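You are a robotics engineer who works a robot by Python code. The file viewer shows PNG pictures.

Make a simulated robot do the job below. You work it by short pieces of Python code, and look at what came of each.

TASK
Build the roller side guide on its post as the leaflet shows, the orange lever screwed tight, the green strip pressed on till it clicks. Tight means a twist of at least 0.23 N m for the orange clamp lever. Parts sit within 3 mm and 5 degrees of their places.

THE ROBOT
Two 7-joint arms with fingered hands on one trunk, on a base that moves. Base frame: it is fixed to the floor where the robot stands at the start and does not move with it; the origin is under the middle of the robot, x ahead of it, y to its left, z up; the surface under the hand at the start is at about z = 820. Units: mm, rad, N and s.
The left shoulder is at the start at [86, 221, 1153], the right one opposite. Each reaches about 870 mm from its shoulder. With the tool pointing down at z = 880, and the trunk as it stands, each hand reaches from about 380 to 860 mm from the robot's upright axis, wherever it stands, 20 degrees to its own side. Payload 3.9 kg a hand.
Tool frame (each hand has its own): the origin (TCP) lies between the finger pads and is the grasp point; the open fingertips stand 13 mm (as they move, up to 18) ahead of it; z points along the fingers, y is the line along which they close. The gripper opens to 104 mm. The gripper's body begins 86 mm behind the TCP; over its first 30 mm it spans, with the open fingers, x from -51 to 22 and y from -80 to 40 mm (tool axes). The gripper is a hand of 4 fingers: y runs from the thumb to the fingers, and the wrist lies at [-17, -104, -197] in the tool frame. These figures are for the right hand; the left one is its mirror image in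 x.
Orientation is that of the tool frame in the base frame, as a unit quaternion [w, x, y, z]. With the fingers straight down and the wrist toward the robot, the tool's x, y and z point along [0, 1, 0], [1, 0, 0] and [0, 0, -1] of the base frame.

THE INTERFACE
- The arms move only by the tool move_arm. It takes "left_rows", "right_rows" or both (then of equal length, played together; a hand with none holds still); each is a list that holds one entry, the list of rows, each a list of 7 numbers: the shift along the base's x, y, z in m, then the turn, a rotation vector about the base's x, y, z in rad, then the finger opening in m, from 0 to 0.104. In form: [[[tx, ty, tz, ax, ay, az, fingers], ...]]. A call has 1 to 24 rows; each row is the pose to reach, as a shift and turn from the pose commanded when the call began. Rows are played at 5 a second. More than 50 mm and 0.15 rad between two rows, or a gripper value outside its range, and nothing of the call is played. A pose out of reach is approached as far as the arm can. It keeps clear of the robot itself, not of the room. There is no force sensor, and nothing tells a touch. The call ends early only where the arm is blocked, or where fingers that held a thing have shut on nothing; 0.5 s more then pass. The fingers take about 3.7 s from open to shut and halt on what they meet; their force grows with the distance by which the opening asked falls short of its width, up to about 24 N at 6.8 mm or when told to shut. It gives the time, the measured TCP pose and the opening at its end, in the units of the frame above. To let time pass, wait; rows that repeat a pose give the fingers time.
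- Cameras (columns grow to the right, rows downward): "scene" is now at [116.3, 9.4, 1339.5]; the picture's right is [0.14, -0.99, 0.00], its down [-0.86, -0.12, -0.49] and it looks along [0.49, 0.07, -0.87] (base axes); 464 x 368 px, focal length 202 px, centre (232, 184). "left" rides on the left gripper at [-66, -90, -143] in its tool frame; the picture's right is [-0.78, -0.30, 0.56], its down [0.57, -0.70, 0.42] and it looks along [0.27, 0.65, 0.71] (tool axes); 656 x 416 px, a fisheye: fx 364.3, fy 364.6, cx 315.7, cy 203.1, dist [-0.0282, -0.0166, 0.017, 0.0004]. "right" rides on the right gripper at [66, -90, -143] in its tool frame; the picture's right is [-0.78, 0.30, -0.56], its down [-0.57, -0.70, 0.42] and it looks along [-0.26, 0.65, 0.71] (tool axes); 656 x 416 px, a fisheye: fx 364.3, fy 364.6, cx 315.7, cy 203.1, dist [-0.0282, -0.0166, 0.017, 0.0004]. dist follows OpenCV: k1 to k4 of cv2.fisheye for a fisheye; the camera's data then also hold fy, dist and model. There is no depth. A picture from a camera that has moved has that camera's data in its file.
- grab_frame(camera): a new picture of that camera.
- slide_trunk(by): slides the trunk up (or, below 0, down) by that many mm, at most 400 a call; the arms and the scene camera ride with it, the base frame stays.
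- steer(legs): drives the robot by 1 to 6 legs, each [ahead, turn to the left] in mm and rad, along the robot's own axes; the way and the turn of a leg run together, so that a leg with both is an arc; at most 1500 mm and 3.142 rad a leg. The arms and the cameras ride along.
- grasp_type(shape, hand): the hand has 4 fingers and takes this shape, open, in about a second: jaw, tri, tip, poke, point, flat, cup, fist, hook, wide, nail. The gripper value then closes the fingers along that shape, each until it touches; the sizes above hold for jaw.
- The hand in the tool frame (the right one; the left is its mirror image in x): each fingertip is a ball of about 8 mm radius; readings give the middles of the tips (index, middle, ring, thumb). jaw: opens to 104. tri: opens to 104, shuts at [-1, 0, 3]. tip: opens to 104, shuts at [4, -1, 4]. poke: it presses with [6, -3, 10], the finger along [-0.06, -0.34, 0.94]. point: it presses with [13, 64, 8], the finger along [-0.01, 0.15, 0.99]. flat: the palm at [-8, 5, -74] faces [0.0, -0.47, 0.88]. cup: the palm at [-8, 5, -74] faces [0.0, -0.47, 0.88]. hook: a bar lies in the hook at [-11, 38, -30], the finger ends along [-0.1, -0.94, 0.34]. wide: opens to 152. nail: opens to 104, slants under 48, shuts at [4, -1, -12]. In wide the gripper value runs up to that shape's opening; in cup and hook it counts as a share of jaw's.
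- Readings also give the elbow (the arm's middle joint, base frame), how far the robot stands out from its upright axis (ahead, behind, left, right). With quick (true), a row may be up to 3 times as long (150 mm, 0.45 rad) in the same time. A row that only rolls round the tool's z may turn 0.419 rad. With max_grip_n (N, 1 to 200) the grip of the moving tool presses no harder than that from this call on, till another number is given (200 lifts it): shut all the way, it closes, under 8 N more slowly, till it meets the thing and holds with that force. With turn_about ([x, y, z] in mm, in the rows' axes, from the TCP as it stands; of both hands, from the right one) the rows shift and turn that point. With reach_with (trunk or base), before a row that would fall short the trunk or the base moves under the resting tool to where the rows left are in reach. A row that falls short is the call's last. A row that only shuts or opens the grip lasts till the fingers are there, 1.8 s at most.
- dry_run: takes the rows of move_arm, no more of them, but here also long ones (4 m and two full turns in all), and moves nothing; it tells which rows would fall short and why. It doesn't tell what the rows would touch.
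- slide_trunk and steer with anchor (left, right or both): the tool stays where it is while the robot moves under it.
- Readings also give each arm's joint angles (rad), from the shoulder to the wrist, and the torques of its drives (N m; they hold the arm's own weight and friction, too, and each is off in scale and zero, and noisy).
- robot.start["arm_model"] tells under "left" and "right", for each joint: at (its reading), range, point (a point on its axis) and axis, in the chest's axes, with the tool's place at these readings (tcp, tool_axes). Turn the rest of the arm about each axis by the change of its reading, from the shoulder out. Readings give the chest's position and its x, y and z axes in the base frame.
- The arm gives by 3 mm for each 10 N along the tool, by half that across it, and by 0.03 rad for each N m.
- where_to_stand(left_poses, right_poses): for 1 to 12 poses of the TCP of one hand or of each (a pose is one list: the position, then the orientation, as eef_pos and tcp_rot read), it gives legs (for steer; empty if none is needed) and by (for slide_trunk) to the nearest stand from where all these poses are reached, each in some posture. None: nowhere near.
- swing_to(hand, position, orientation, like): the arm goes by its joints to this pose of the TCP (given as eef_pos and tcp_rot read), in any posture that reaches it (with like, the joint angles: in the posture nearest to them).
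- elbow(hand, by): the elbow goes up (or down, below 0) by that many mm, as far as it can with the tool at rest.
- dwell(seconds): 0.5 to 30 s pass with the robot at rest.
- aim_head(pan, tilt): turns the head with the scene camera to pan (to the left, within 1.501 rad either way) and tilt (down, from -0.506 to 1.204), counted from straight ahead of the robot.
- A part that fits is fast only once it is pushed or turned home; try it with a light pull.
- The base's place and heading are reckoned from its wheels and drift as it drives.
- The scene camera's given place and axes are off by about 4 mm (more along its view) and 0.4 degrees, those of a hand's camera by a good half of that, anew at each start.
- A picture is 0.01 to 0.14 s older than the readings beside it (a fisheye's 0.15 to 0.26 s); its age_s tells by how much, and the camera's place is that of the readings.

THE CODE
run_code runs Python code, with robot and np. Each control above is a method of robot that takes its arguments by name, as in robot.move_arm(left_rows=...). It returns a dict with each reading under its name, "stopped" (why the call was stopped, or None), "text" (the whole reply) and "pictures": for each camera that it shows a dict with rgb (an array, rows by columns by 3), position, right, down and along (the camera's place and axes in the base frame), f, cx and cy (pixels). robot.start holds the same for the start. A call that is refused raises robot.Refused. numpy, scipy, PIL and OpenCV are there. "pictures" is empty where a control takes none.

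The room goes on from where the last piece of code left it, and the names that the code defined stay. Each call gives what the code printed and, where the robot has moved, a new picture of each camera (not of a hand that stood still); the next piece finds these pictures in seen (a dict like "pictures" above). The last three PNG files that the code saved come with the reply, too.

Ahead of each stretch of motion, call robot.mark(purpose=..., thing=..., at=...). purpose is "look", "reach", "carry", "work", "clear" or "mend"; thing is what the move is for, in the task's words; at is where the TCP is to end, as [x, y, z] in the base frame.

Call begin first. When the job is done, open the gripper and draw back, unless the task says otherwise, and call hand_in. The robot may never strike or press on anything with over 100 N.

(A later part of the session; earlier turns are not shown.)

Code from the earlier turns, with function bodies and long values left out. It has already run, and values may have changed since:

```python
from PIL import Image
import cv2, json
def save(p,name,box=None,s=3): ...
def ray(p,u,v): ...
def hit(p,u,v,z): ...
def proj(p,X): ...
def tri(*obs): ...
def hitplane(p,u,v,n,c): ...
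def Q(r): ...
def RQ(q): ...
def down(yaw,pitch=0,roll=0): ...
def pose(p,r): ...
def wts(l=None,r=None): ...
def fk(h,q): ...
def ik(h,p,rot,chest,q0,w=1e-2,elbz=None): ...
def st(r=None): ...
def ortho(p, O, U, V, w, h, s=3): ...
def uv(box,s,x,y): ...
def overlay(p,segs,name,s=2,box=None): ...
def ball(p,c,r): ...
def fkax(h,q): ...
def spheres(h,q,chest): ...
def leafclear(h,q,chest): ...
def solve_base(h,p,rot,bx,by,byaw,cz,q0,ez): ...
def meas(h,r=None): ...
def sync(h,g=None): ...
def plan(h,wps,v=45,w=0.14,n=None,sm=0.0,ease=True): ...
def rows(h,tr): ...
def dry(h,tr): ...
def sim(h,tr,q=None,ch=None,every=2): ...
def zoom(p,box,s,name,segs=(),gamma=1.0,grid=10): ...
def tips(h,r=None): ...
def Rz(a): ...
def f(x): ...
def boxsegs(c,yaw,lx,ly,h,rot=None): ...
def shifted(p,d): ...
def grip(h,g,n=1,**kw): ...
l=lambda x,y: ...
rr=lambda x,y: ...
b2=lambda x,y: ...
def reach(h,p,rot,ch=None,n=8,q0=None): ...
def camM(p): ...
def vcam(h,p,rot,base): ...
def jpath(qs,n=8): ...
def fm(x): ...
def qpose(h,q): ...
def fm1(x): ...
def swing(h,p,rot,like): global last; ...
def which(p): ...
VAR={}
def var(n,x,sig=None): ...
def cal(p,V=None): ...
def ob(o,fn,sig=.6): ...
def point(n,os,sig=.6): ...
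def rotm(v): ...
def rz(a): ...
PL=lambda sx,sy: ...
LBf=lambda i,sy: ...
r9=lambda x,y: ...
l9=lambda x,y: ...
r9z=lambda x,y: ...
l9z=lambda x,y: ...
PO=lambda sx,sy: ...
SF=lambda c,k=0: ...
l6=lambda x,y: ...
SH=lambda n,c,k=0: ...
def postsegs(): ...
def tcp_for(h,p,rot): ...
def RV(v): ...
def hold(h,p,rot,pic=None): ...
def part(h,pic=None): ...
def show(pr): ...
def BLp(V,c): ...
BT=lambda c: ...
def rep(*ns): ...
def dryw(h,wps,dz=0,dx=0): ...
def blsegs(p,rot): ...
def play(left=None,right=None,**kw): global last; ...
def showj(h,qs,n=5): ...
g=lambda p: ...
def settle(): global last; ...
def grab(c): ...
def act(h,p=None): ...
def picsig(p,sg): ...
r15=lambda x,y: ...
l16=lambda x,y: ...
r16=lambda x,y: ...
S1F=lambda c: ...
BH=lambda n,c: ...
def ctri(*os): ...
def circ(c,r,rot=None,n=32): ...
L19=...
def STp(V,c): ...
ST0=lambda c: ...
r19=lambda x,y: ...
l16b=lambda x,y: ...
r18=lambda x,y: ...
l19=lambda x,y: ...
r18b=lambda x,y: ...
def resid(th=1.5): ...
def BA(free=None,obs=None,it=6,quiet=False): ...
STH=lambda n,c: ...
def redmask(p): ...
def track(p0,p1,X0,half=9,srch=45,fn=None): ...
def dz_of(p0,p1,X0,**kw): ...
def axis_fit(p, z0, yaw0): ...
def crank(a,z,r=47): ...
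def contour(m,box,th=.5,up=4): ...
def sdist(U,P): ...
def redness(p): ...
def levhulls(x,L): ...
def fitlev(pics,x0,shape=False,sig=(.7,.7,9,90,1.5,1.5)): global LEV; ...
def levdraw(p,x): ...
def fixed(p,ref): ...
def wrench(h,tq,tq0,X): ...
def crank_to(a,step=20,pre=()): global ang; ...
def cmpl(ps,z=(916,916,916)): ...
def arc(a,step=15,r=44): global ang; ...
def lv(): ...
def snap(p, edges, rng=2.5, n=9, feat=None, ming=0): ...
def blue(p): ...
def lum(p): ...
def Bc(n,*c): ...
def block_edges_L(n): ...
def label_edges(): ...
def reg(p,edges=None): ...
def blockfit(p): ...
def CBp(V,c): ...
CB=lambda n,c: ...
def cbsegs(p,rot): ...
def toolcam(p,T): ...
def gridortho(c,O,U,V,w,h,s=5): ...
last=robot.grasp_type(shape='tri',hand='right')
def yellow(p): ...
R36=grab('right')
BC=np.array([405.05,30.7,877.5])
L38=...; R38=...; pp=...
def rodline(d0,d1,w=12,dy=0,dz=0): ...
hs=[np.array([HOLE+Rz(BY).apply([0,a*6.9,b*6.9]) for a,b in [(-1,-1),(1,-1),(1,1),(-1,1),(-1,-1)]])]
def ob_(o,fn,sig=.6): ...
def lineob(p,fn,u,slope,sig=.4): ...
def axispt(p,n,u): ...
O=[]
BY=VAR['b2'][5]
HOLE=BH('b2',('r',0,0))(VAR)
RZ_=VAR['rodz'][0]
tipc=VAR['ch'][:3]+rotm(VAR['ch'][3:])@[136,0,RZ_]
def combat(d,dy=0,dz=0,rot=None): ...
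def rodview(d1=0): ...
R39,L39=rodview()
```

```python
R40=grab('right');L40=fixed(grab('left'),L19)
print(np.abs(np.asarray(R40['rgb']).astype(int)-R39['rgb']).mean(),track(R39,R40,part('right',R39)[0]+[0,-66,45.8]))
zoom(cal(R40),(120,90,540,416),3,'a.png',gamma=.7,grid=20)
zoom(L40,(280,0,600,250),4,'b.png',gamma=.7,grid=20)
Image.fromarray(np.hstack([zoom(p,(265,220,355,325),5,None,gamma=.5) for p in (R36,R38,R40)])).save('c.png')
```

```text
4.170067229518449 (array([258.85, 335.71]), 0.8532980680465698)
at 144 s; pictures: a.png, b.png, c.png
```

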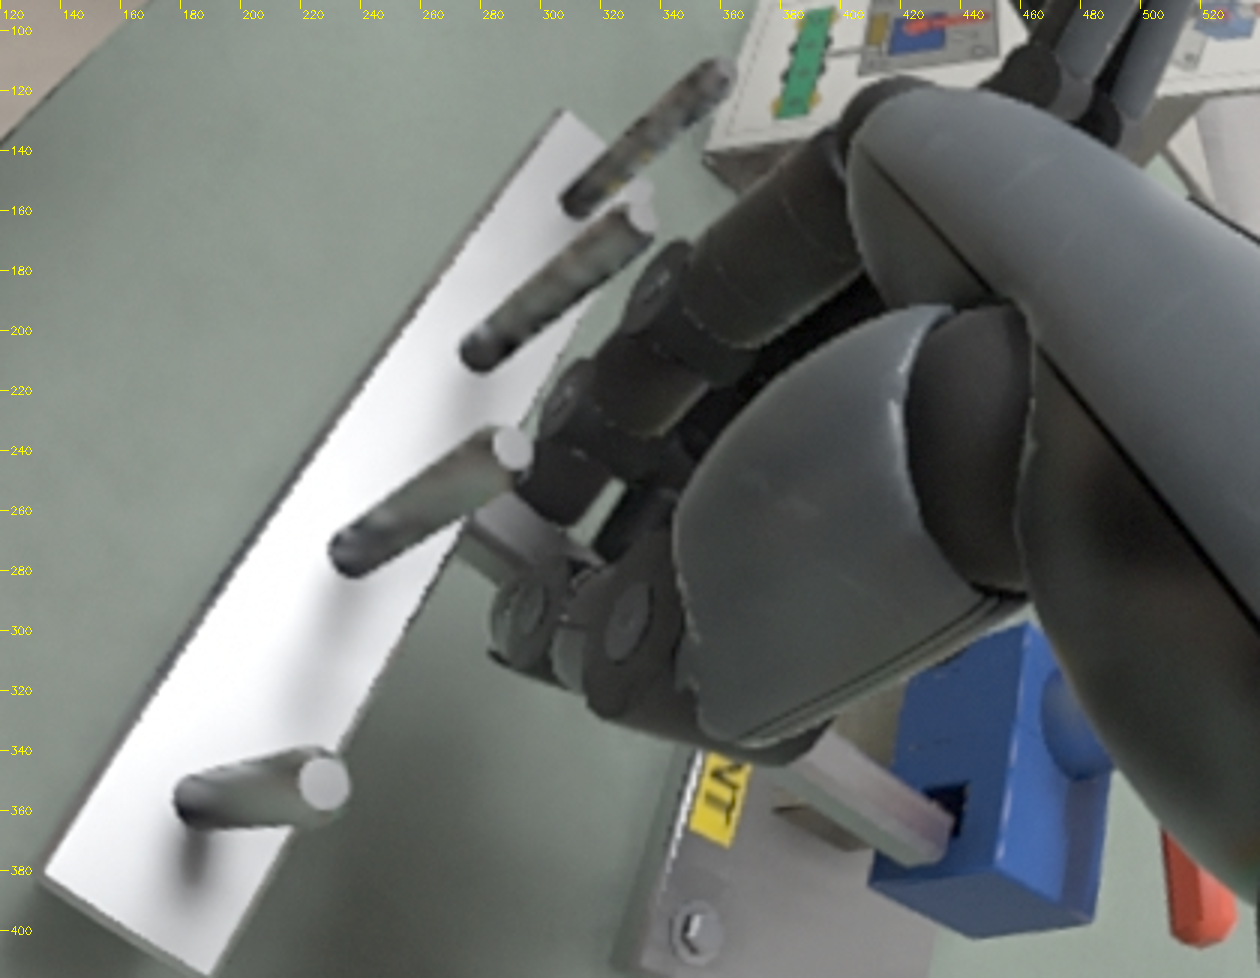

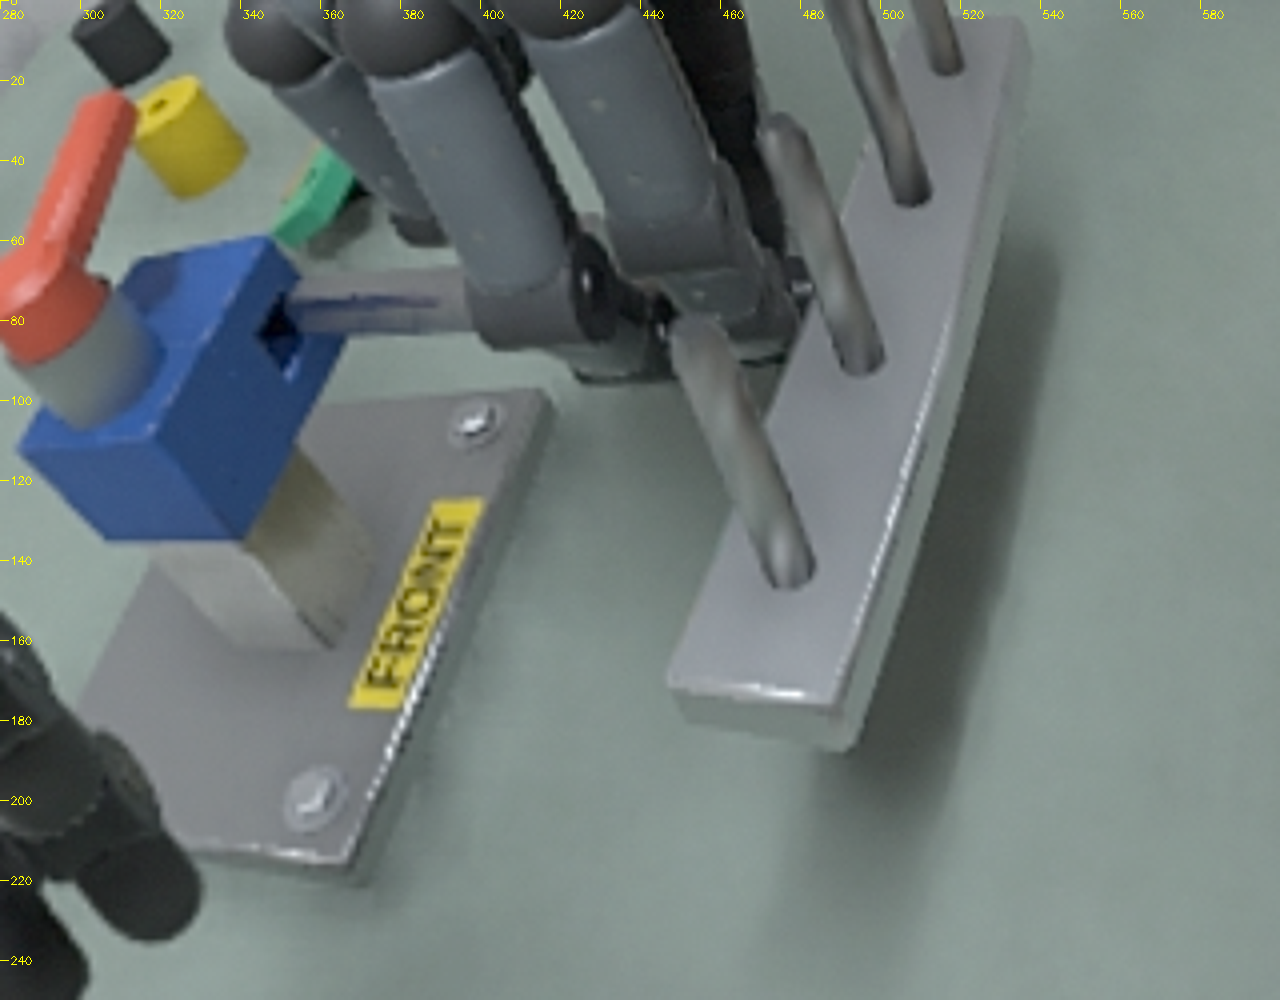

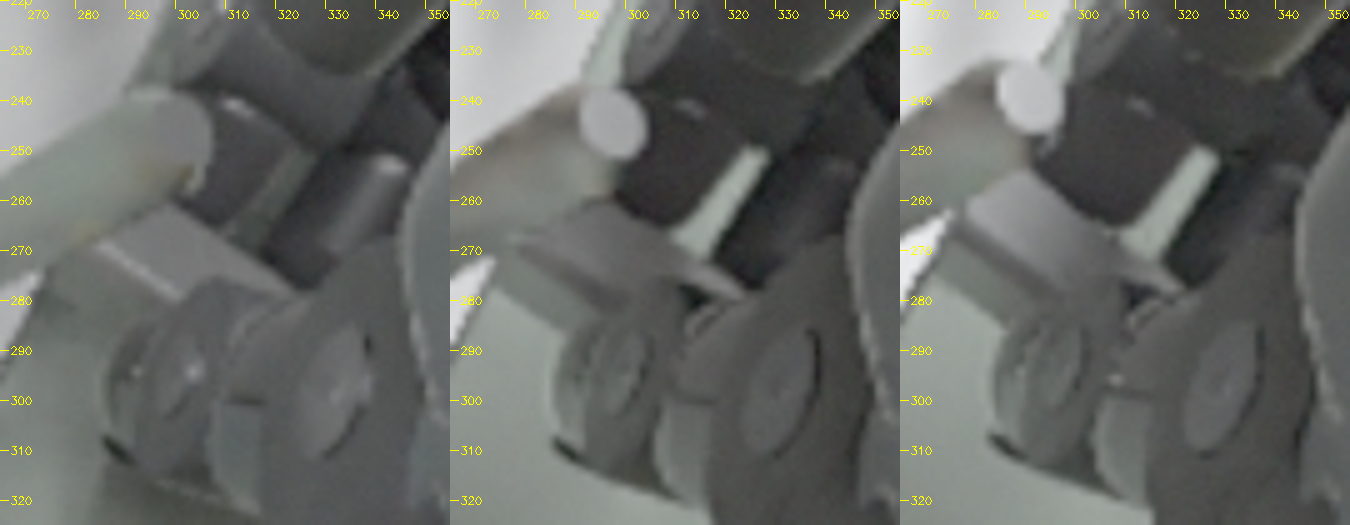

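```python
def inhand(h,n,p): t,r_=act(h,p);return r_.inv().apply(VAR[n][:3]-t),r_.inv()*RV(VAR[n][3:])
def tips_in(h,n,p): t,r_=act(h,p);return RV(VAR[n][3:]).inv().apply(t+VAR.get('pic%d'%id(p),0)+r_.apply(p['tips'])-VAR[n][:3])[[0,1,3]]
print('before',tips_in('right','ch',R38))
var('ch2',VAR['ch']+[12,0,0,0,0,-3]);var('pic%d'%id(R40),np.zeros(3),.6);O=[]
for u,c in [((725,72),('pt',0)),((641,218),('pt',1)),((511,449),('pt',2)),((323,783),('pt',3)),((576,203),('pb',0)),((480,352),('pb',1)),((352,552),('pb',2)),((199,800),('pb',3)),((570,108),(-1,1)),((43,874),(-1,-1)),((212,977),(1,-1))]: O.append(ob_((R40,*uv((120,90),3,*u)),CB('ch2',c),.8))
for u,c in [((693,328),('pt',0)),((779,124),('pt',1)),((791,570),('pb',0)),((863,359),('pb',1)),((913,195),('pb',2)),((946,65),('pb',3)),((665,678),(1,1)),((833,704),(-1,1)),((1019,17),(-1,-1))]: O.append(ob_((L40,*uv((280,0),4,*u)),CB('ch2',c),.8))
for p,u,sl_ in [(R40,(402,(336.5+366)/2),.73),(R40,(420,(350+377.8)/2),.7),(L40,(368,(68.3+84.6)/2),-.05),(L40,(394,(66.2+83)/2),-.05)]: O.append(lineob(p,axispt(p,'ch2',u),u,sl_,.3))
for u,c in [((868,885),(-1,-1,0)),((1091,922),(1,-1,1)),((974,941),(1,-1,0)),((1031,621),(-1,1,1))]: O.append(ob_((R40,*uv((120,90),3,*u)),BH('b2',c)))
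O.append(ob_((R40,443.6,350),BH('b2',('r',1,1))))
sd=BA(['ch2','pic%d'%id(R40)],O);rep('ch2');print(VAR['pic%d'%id(R40)])
print('now',tips_in('right','ch2',R40),Rz(-BY).apply(VAR['ch2'][:3]+rotm(VAR['ch2'][3:])@[136,0,RZ_]-HOLE))
```

```text
before [[ 24.33  10.71  -3.01]
 [ 42.4   10.43  -1.56]
 [ 32.19 -11.47  -1.25]]
rms [('r', 0.9), ('n', 0.6)]
ch2 [243.6    6.61 899.07   1.56  -0.85  -4.64] [0.18 0.16 0.19 0.12 0.1  0.06]
[-0.55 -0.59 -0.55]
now [[ 23.78   9.95  -3.08]
 [ 41.81  10.06  -1.41]
 [ 32.   -11.93  -1.48]] [-3.99 -7.27  0.62]
at 144 s; pictures: none, as the robot has not moved
```

```python
hold('right',VAR['ch2'][:3]-VAR['pic%d'%id(R40)]*.5,RV(VAR['ch2'][3:]),R40)
play(right=plan('right',[tcp_for('right',*combat(-3))],v=5,n=2)+[(*tcp_for('right',*combat(-2.5)),0)])
R41,L41=rodview()
def trk(p0,p1,u,half=11,srch=25):
    A=np.asarray(p0['rgb']).astype('float32');B=np.asarray(p1['rgb']).astype('float32');x,y=int(u[0]),int(u[1])
    A,B=[cv2.copyMakeBorder(I,50,50,50,50,cv2.BORDER_REPLICATE) for I in (A,B)];x+=50;y+=50
    M=cv2.matchTemplate(B[y-half-srch:y+half+srch+1,x-half-srch:x+half+srch+1],A[y-half:y+half+1,x-half:x+half+1],cv2.TM_CCOEFF_NORMED)
    j,i=np.unravel_index(M[1:-1,1:-1].argmax(),M[1:-1,1:-1].shape);j+=1;i+=1;sub=lambda a,b,c:.5*(a-c)/(a-2*b+c)
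    return np.array([i-srch+sub(*M[j,i-1:i+2]),j-srch+sub(*M[j-1:j+2,i]),M[j,i]])
FE=[(227.7,351),(134.3,381.3),(186,356),(237,274),(280,207),(310,126)]
print([trk(R40,R41,u) for u in FE])
```

```text
right at [276.28   5.32 903.28] err [-0.62 -0.92  0.77] read err [-1.1  -1.94  0.59] [-0.05  0.13 -0.12] gap 4.9 t 144.6 q [-0.061, 0.572, -0.923, 2.267, 0.639, -1.222, -0.62]
(array([244.23,   4.2 , 901.17]), array([-0.05,  0.13, -0.99])) tip [-3.13 -1.15  0.53] [[7.3, 9.3, 4.8], [-10.7, 7.9, 3.3], [-29.4, -4.5, -63.9], [0.9, -13.2, 3.6]] [6.06, -1.98, 2.69, 8.7, -0.19, 0.71, -0.02]
[array([-3.79,  0.17,  0.95]), array([-0.35, -0.17,  0.99]), array([-0.8 , -0.18,  0.99]), array([-0.55,  0.31,  0.99]), array([-0.3 , -0.09,  0.99]), array([0.27, 0.1 , 0.98])]
at 145 s; pictures: scene, right, a.png
```

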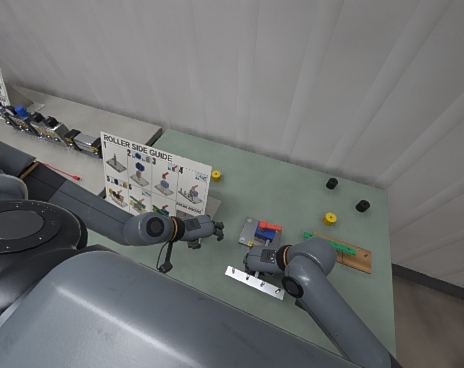

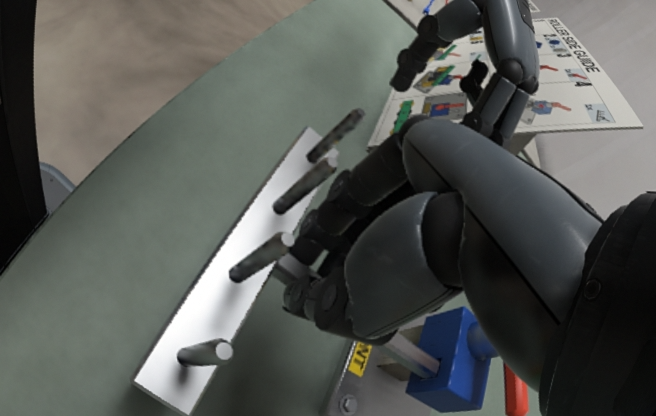

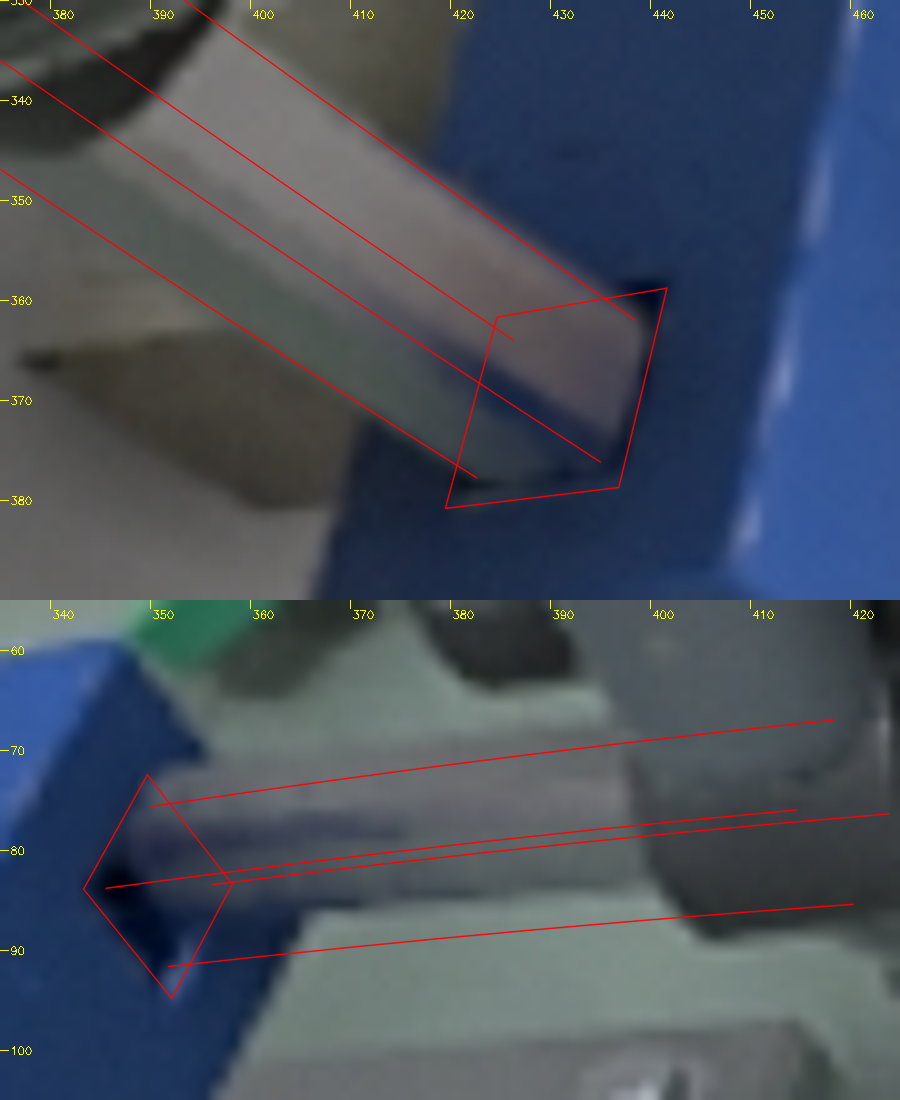

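```python
RF={('pt',0):(725,72),('pt',1):(641,218),('pt',2):(511,449),('pt',3):(323,783),('pb',0):(576,203),('pb',1):(480,352),('pb',2):(352,552),('pb',3):(199,800),(-1,1):(570,108),(-1,-1):(43,874)}
LF={('pb',0):(791,570),('pb',1):(863,359),('pb',2):(913,195),('pb',3):(946,65),(1,1):(665,678),(-1,1):(833,704)}
def refit(Rp,Lp,n,lines=()):
    pp=part('right',Rp);var(n,[*pp[0],*np.degrees(pp[1].as_rotvec())]);pn='pic%d'%id(Rp);var(pn,np.zeros(3),.7);O=[]
    for c,u in RF.items():
        u=np.array(uv((120,90),3,*u));t=trk(R40,Rp,u,half=8)
        if t[2]>.85: O.append(ob_((Rp,*(u+t[:2])),CB(n,c),.8))
    for c,u in LF.items():
        u=np.array(uv((280,0),4,*u));t=trk(L40,Lp,u,half=7,srch=30)
        if t[2]>.85 and np.linalg.norm(proj(Lp,CB(n,c)(VAR))[0]-u-t[:2])<7: O.append(ob_((Lp,*(u+t[:2])),CB(n,c),.8))
    for p,u,sl_ in lines: O.append(lineob(p,axispt(p,n,u),u,sl_,.3))
    BA([n,pn],O);print(len(O),VAR[n],VAR[pn],'tip',Rz(-BY).apply(VAR[n][:3]+rotm(VAR[n][3:])@[136,0,RZ_]-HOLE));print(tips_in('right',n,Rp))
refit(R41,L41,'ch3',[(R41,(402,(337+367.3)/2),.73),(R41,(420,(350+378.5)/2),.7),(L41,(368,(70.3+86)/2),-.07),(L41,(394,(67.3+83.7)/2),-.07)])
```

```text
rms [('r', 1.0), ('n', 0.6)]
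18 [244.26   3.97 901.07   0.03  -0.55  -1.34] [-0.1  -0.03 -0.34] tip [-3.04 -2.19  2.04]
[[ 23.79  10.61  -3.35]
 [ 41.85  10.83  -1.9 ]
 [ 32.16 -11.22  -1.82]]
at 145 s; pictures: none, as the robot has not moved
```

```python
hold('right',VAR['ch3'][:3],RV(VAR['ch3'][3:]),R41)
play(right=[(*tcp_for('right',*combat(d,.5,-.6)),0) for d in (-2.5,-1.5,1,4)])
R42,L42=rodview();refit(R42,L42,'ch4');print([trk(R41,R42,u) for u in FE])
```

```text
right at [283.4    6.73 901.92] err [ 0.01 -0.34  0.28] read err [-0.39  0.23  0.37] [-0.13 -0.19  0.02] gap 4.8 t 145.7 q [-0.035, 0.564, -0.915, 2.244, 0.667, -1.232, -0.627]
(array([251.38,   5.1 , 899.91]), array([-0.13, -0.19, -0.86])) tip [4.04 0.17 0.04] [[7.3, 9.3, 4.8], [-10.7, 7.9, 3.3], [-29.4, -4.5, -63.9], [0.6, -13.0, 3.0]] [6.27, -1.43, 2.74, 8.76, -0.21, 0.7, -0.01]
rms [('r', 1.0), ('n', 0.4)]
15 [250.86   5.13 899.97  -0.11   0.13  -0.44] [-0.96 -0.34 -0.37] tip [ 3.49  1.17 -0.67]
[[ 23.55  10.09  -3.31]
 [ 41.6   10.18  -1.75]
 [ 32.03 -11.56  -1.13]]
[array([3.25, 0.9 , 0.97]), array([1.11, 0.72, 0.99]), array([1.09, 0.58, 0.98]), array([1.12, 0.28, 0.99]), array([ 0.71, -0.05,  0.99]), array([0.14, 0.1 , 0.98])]
at 146 s; pictures: scene, right, a.png
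```

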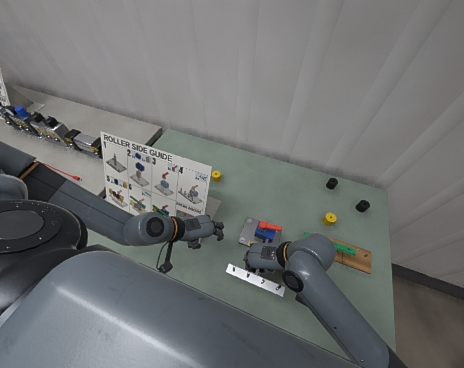

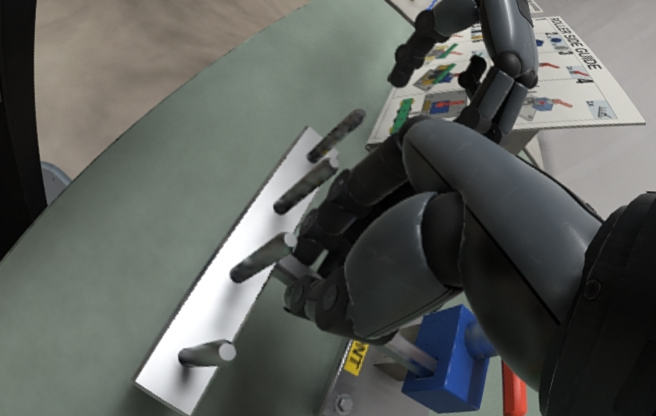

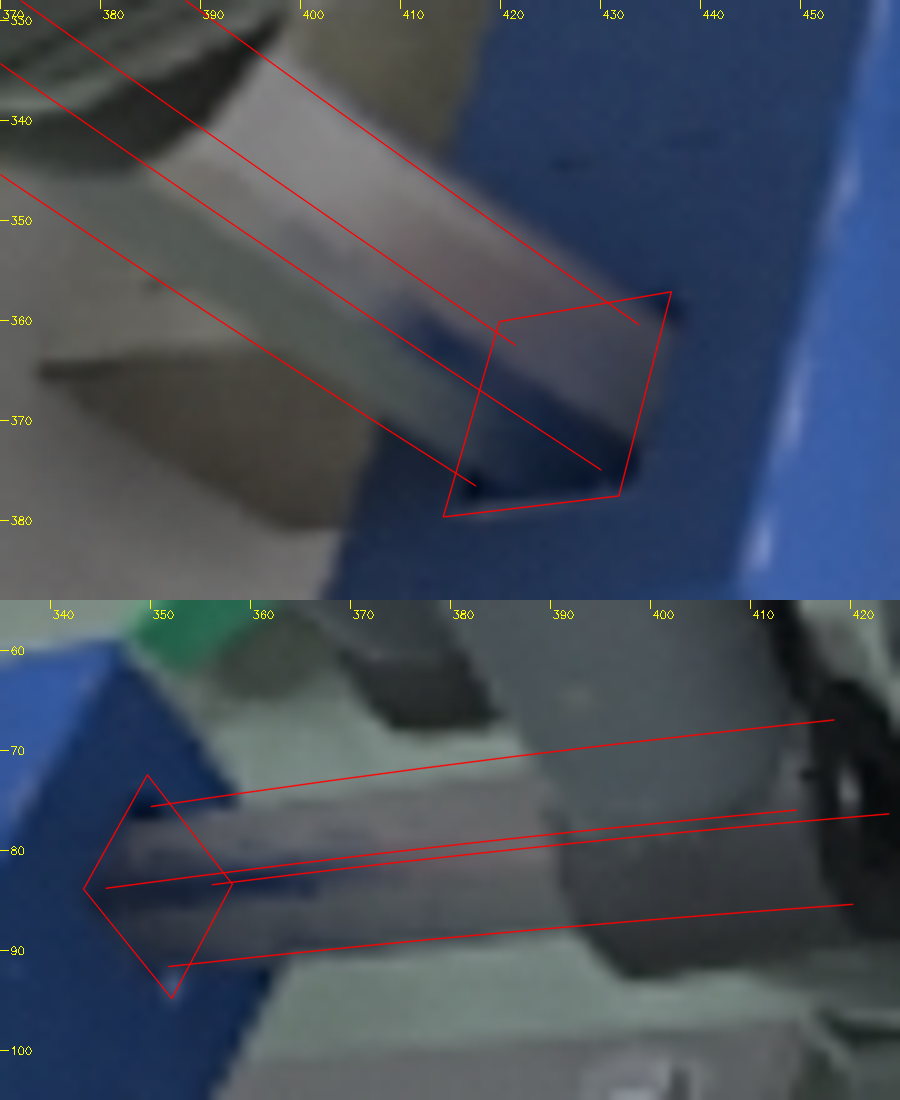

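```python
robot.mark(purpose='work',thing='pin bar (roller rail)',at=tcp_for('right',*combat(67))[0].tolist())
play(right=[(*tcp_for('right',*combat(d,.1,-.1)),0) for d in (9,17,26,35,44,52,58,61)])
R43,L43=rodview();print([trk(R42,R43,u) for u in FE])
pp=part('right',R43)
zoom(L43,(260,0,500,220),5,'b.png',cbsegs(*pp),gamma=.7,grid=20)
```

```text
right at [339.9    5.48 902.33] err [-0.48 -0.32  0.2 ] read err [-1.38  0.1  -0.13] [-0.13 -0.18 -0.07] gap 4.8 t 147.8 q [0.101, 0.522, -0.846, 2.117, 0.799, -1.25, -0.665]
(array([307.87,   3.9 , 900.33]), array([-0.13, -0.18, -0.94])) tip [60.55 -0.36  0.44] [[7.3, 9.3, 4.8], [-10.7, 7.9, 3.3], [-29.4, -4.5, -63.9], [0.6, -13.0, 3.0]] [8.46, -1.6, 3.82, 8.62, -0.12, 0.79, -0.04]
[array([0.03, 0.03, 0.99]), array([ 0.12, -0.29,  0.99]), array([ 0.1 , -0.11,  0.99]), array([0.58, 0.11, 0.98]), array([0.3 , 0.06, 0.97]), array([0.06, 0.68, 0.97])]
at 148 s; pictures: scene, right, a.png, b.png
```

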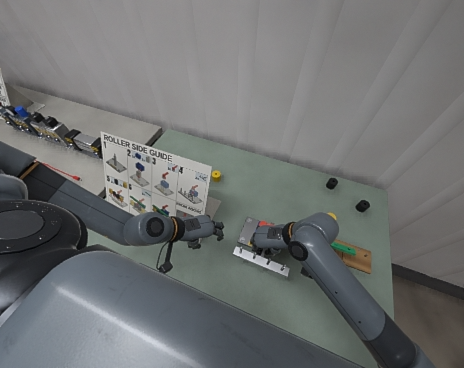

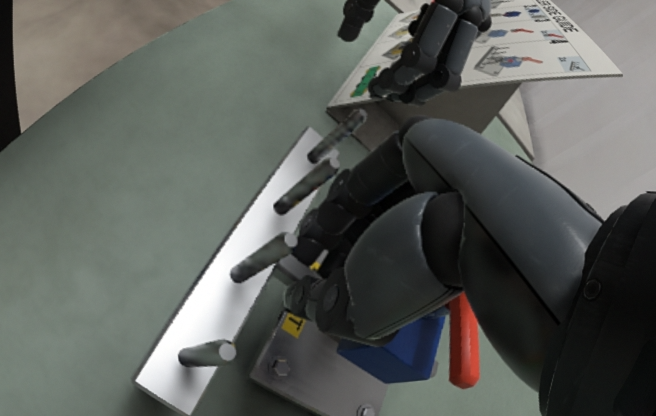

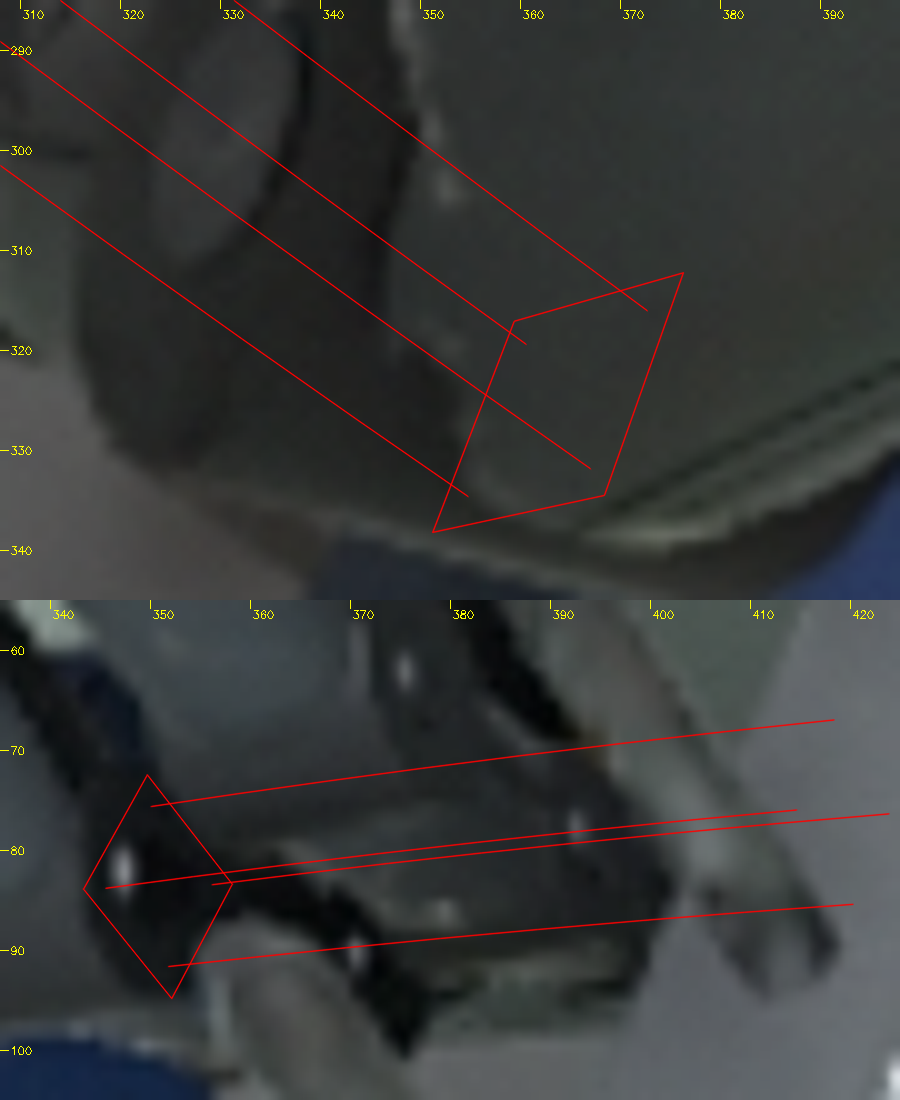

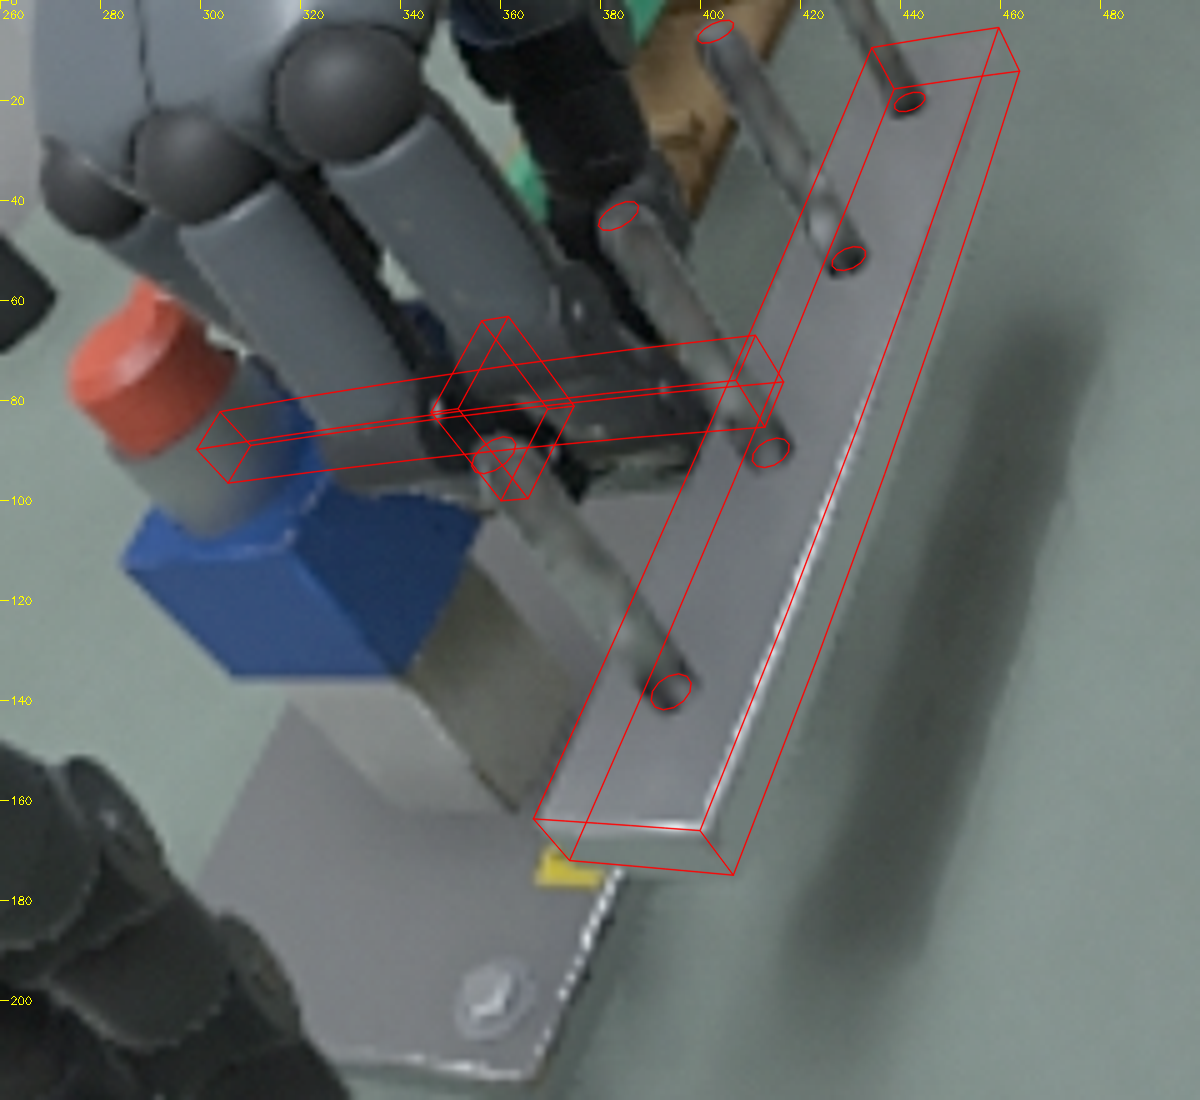

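```python
TQ1=np.array(last['right_joint torques'])
play(right=[(*tcp_for('right',*combat(d,0,-.1)),0) for d in (65,69,71.5)])
R44,L44=rodview();print([trk(R43,R44,u) for u in FE]);print('F',wrench('right',last['right_joint torques'],TQ1,act('right',R44)[0])*1000,R44['est'])
pp=part('right',R44)
zoom(L44,(260,0,500,220),5,'a.png',cbsegs(*pp),gamma=.7,grid=20)
```

```text
right at [349.1    5.73 902.02] err [-1.78  0.19 -0.12] read err [-2.48 -0.34  0.07] [-0.16  0.13  0.03] gap 4.9 t 148.8 q [0.126, 0.513, -0.836, 2.089, 0.827, -1.255, -0.674]
(array([317.06,   4.1 , 900.19]), array([-0.16,  0.13, -0.84])) tip [69.7   0.2  -0.43] [[8.0, 10.3, 4.7], [-10.7, 7.9, 3.3], [-29.4, -4.5, -63.9], [0.6, -13.0, 3.0]] [11.79, -1.14, 6.71, 8.33, -1.44, 1.31, -0.22]
[array([-4.1 , -4.59,  0.9 ]), array([-3.07, -4.33,  0.99]), array([-2.65, -3.4 ,  0.97]), array([-1.35, -2.08,  0.99]), array([ 0.27, -0.51,  0.98]), array([1.32, 0.28, 0.98])]
F [-5.8   1.75 -1.49] [[348.58   5.55 902.63]
 [348.4    5.2  902.2 ]
 [348.53   6.63 901.11]
 [350.88   5.54 902.13]]
at 149 s; pictures: scene, right, a.png
```

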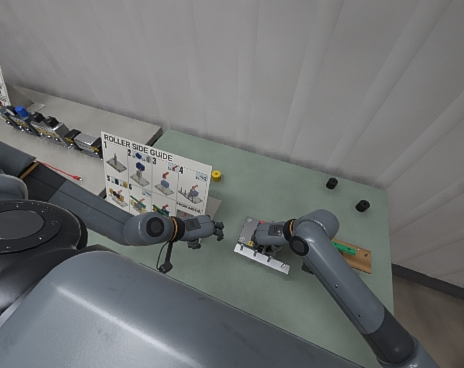

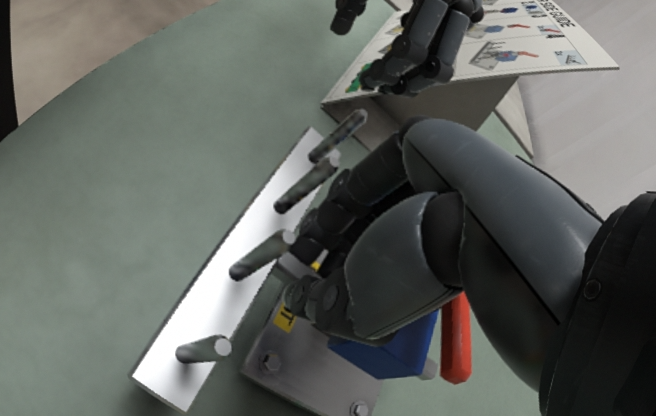

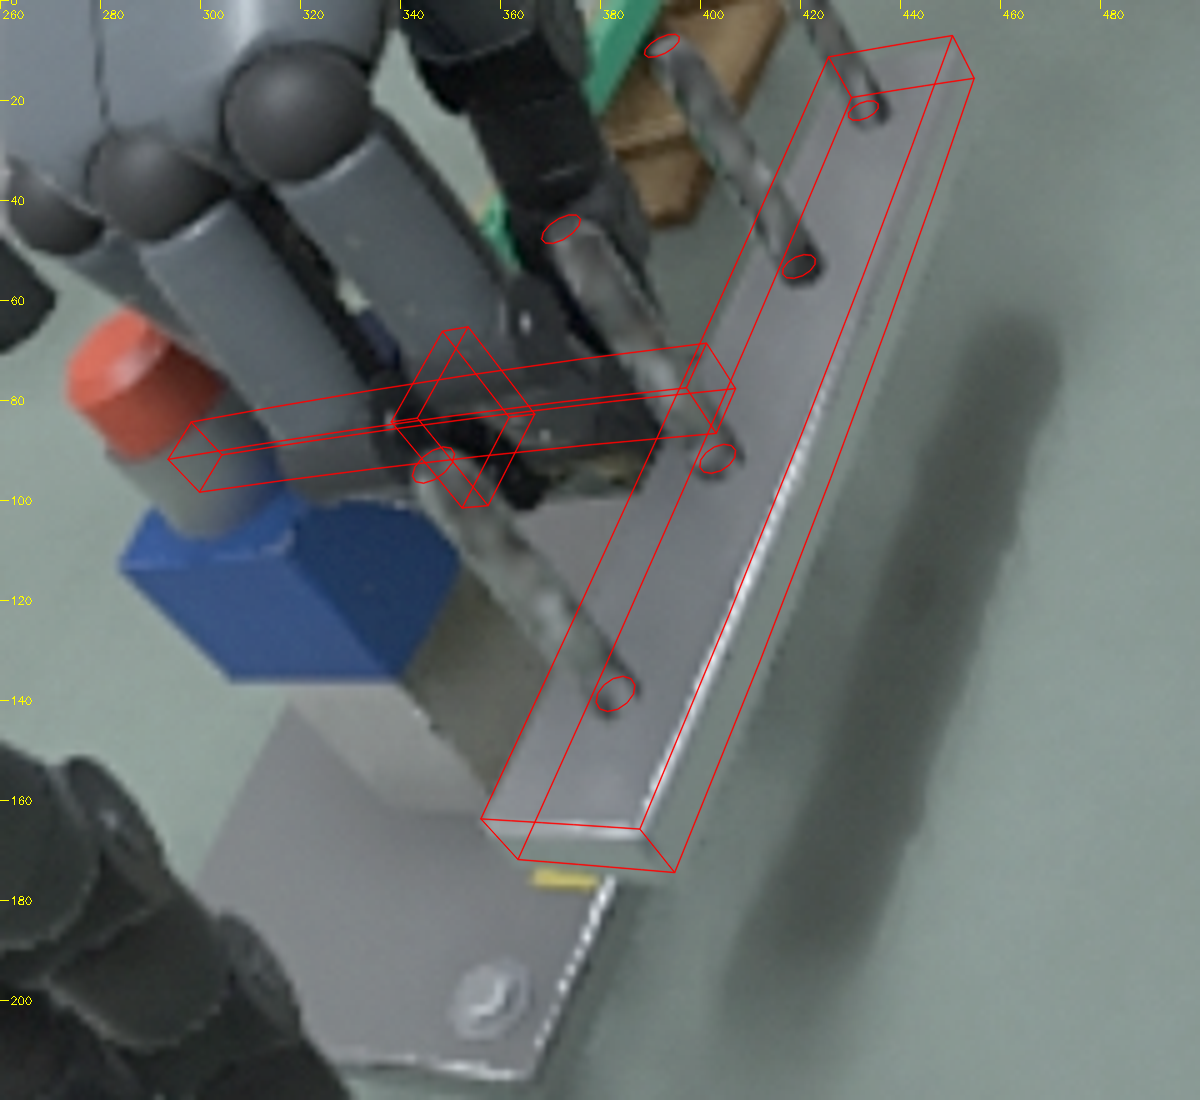

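```python
play(right=[(*tcp_for('right',*combat(d,0,-.1)),0) for d in (73.5,75)])
R45,L45=rodview();print([trk(R44,R45,u) for u in FE]);print('F',wrench('right',last['right_joint torques'],TQ1,act('right',R45)[0])*1000,R45['est'])
print('side',[trk(L44,L45,u,half=8,srch=8) for u in [(388,167),(383,139),(420,54),(286,112),(357,199)]])
pp=part('right',R45)
zoom(L45,(260,0,500,220),5,'a.png',gamma=.7,grid=20)
```

```text
right at [348.68   6.21 902.71] err [-5.69  0.73  0.58] read err [-5.78  1.32 -0.43] [-0.16  0.35  0.11] gap 5.2 t 149.4 q [0.133, 0.511, -0.834, 2.082, 0.836, -1.258, -0.675]
(array([316.64,   4.54, 901.01]), array([-0.16,  0.35, -0.77])) tip [69.25  0.81 -0.14] [[8.0, 10.3, 4.7], [-10.7, 7.9, 3.3], [-29.4, -4.5, -63.9], [1.0, -12.5, 2.7]] [14.06, -1.49, 8.57, 7.53, -2.55, 2.19, -0.47]
[array([-2.  , -1.35,  0.98]), array([-1.09, -0.79,  1.  ]), array([-1.01, -0.79,  0.98]), array([-0.65, -0.58,  0.98]), array([-0.84, -0.37,  0.98]), array([-0.57,  0.2 ,  0.98])]
F [-12.25   0.24   0.74] [[348.77   5.62 903.72]
 [348.6    6.8  901.7 ]
 [350.11   6.79 900.57]
 [354.38   5.48 902.13]]
side [array([-0.3 ,  0.1 ,  0.93]), array([-0.37,  0.06,  0.92]), array([-0.09,  0.44,  0.92]), array([-0.08,  0.09,  1.  ]), array([-0.1 , -0.04,  0.98])]
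at 149 s; pictures: scene, a.png
```

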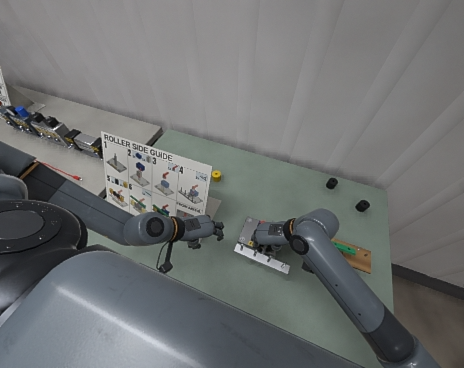

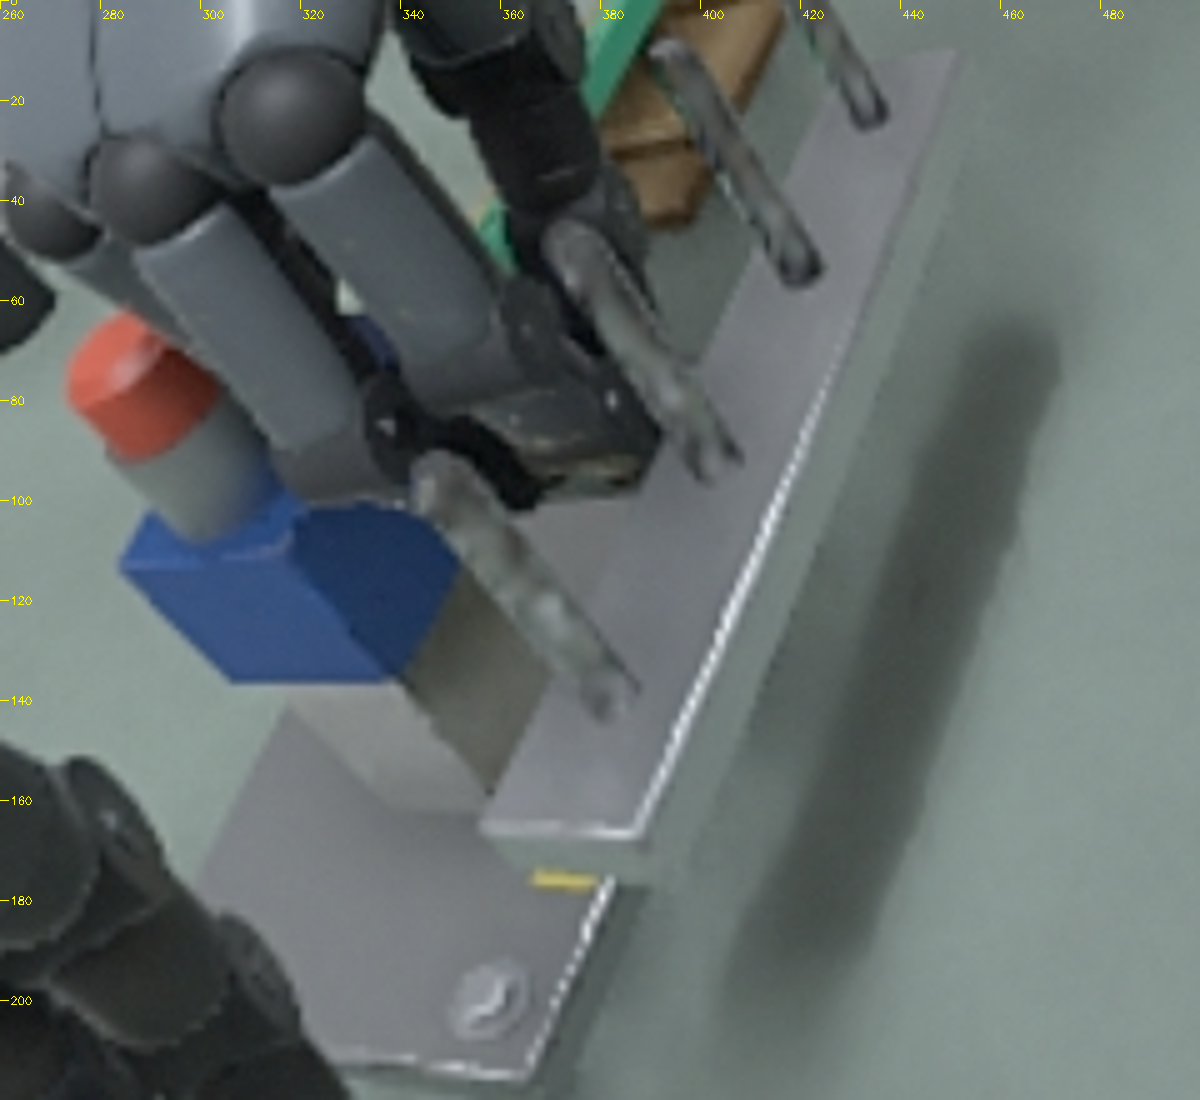

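```python
play(right=[(*tcp_for('right',*combat(d,0,-.1)),0) for d in (70,66.8)])
R46,L46=rodview();print([trk(R45,R46,u) for u in FE]);print('F',wrench('right',last['right_joint torques'],TQ1,act('right',R46)[0])*1000,R46['est'])
print('side',[trk(L45,L46,u,half=8,srch=8) for u in [(388,167),(383,139),(420,54),(286,112),(357,199)]])
zoom(L46,(260,0,500,220),5,'a.png',gamma=.7,grid=20)
```

```text
right at [346.68   4.88 902.79] err [ 0.51 -0.73  0.66] read err [0.52 0.29 0.07] [-0.16 -0.04 -0.03] gap 5.1 t 150.1 q [0.119, 0.522, -0.836, 2.103, 0.82, -1.253, -0.67]
(array([314.65,   3.28, 900.87]), array([-0.16, -0.04, -0.9 ])) tip [67.32 -0.8   0.63] [[8.0, 10.3, 4.7], [-10.7, 7.9, 3.3], [-29.4, -4.5, -63.9], [0.2, -13.6, 3.0]] [9.23, -1.0, 4.15, 8.15, -0.36, 0.57, -0.01]
[array([-0.68,  5.78,  0.99]), array([1.59, 2.07, 0.99]), array([0.93, 2.21, 0.94]), array([0.41, 1.76, 0.98]), array([0.72, 0.28, 0.99]), array([ 1.12, -1.37,  0.98])]
F [-0.24  1.53 -0.21] [[346.71   3.51 903.63]
 [346.7    5.9  902.2 ]
 [347.15   4.49 903.2 ]
 [346.18   5.61 902.13]]
side [array([ 0.2 , -2.99,  0.95]), array([ 0.26, -2.99,  0.83]), array([ 1.12, -1.26,  0.95]), array([ 0.26, -0.69,  0.98]), array([0.4 , 0.15, 0.92])]
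at 150 s; pictures: scene, a.png
```

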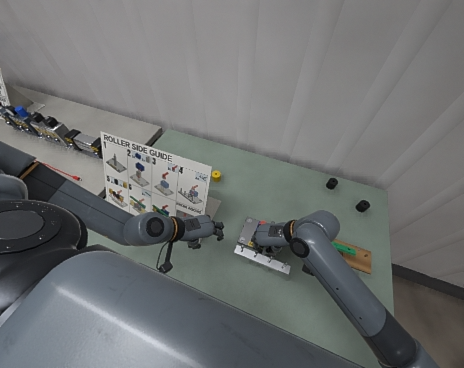

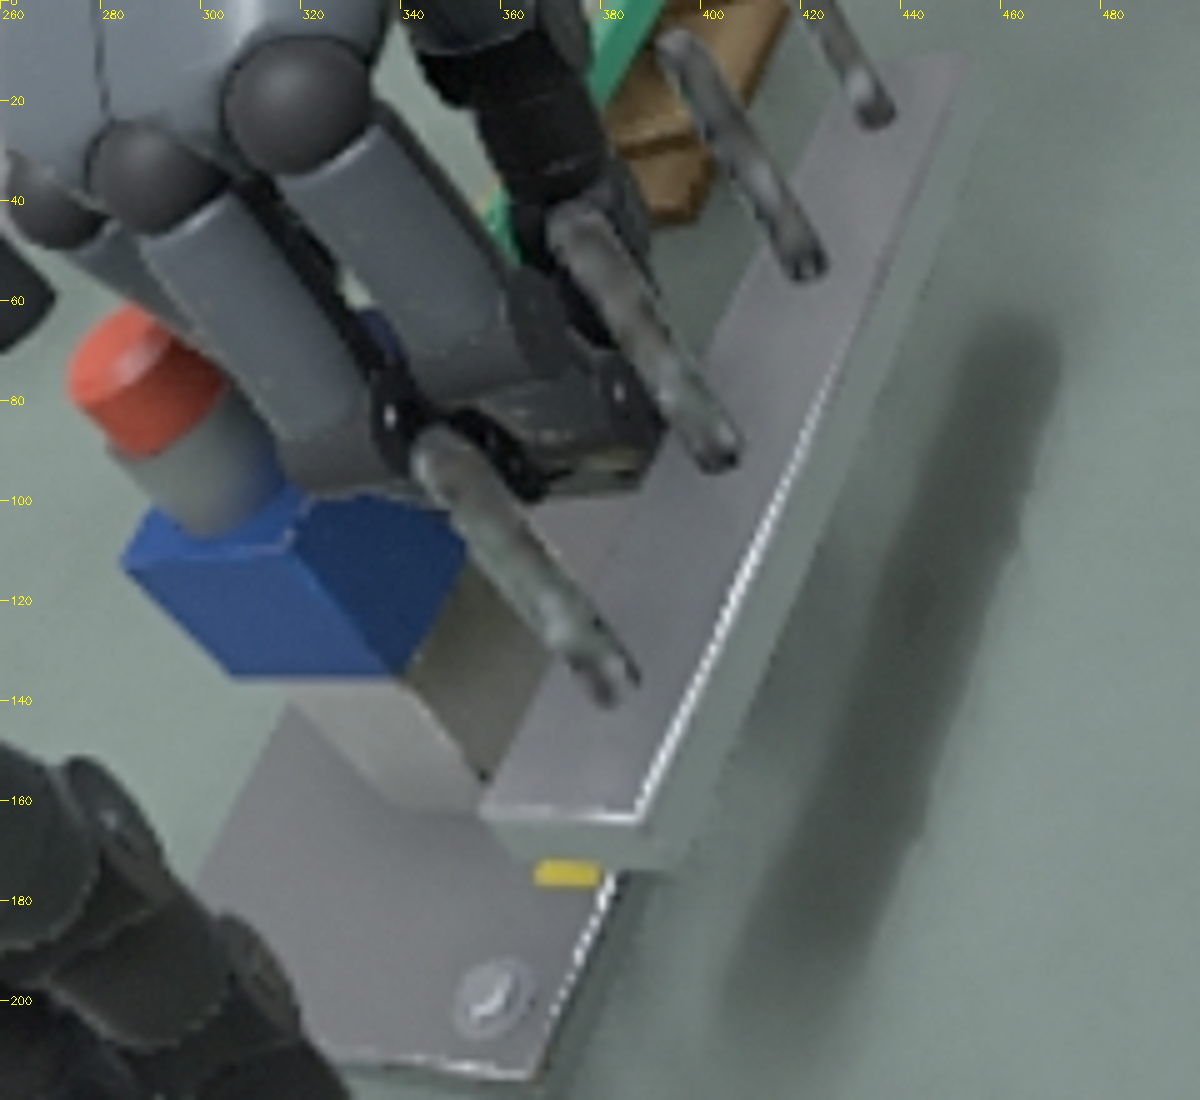

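```python
play(right=[(*tcp_for('right',*combat(d,0,-.1)),0) for d in (65,64.2)])
R47,L47=rodview();print([trk(R46,R47,u) for u in FE]);print('F',wrench('right',last['right_joint torques'],TQ1,act('right',R47)[0])*1000,R47['est'])
print('side',[trk(L46,L47,u,half=8,srch=8) for u in [(388,164),(383,137),(420,54),(286,112),(357,199)]])
zoom(L47,(260,0,500,220),5,'a.png',gamma=.7,grid=20)
```

```text
right at [343.9    5.08 902.28] err [ 0.32 -0.57  0.14] read err [ 1.12 -1.55 -0.73] [-0.18 -0.1   0.03] gap 5.1 t 150.9 q [0.113, 0.522, -0.843, 2.107, 0.812, -1.25, -0.668]
(array([311.87,   3.45, 900.32]), array([-0.18, -0.1 , -0.84])) tip [64.55 -0.53  0.23] [[8.0, 10.3, 4.7], [-10.7, 7.9, 3.3], [-29.4, -4.5, -63.9], [0.2, -13.6, 3.0]] [8.14, -1.97, 3.52, 8.73, -0.15, 0.64, 0.04]
[array([6.03, 2.86, 0.94]), array([4.24, 5.2 , 0.99]), array([3.78, 3.59, 0.96]), array([1.38, 2.2 , 0.98]), array([-0.53,  1.27,  0.99]), array([-3.19,  0.7 ,  0.99])]
F [ 0.59  0.63 -0.5 ] [[343.64   4.81 903.48]
 [344.7    4.1  901.4 ]
 [343.68   5.75 902.1 ]
 [343.58   5.65 902.13]]
side [array([9.25, 0.08, 0.78]), array([7.1 , 0.87, 0.71]), array([ 2.99, -1.02,  0.96]), array([ 0.15, -0.02,  1.  ]), array([0.32, 0.19, 0.95])]
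at 151 s; pictures: scene, a.png
```

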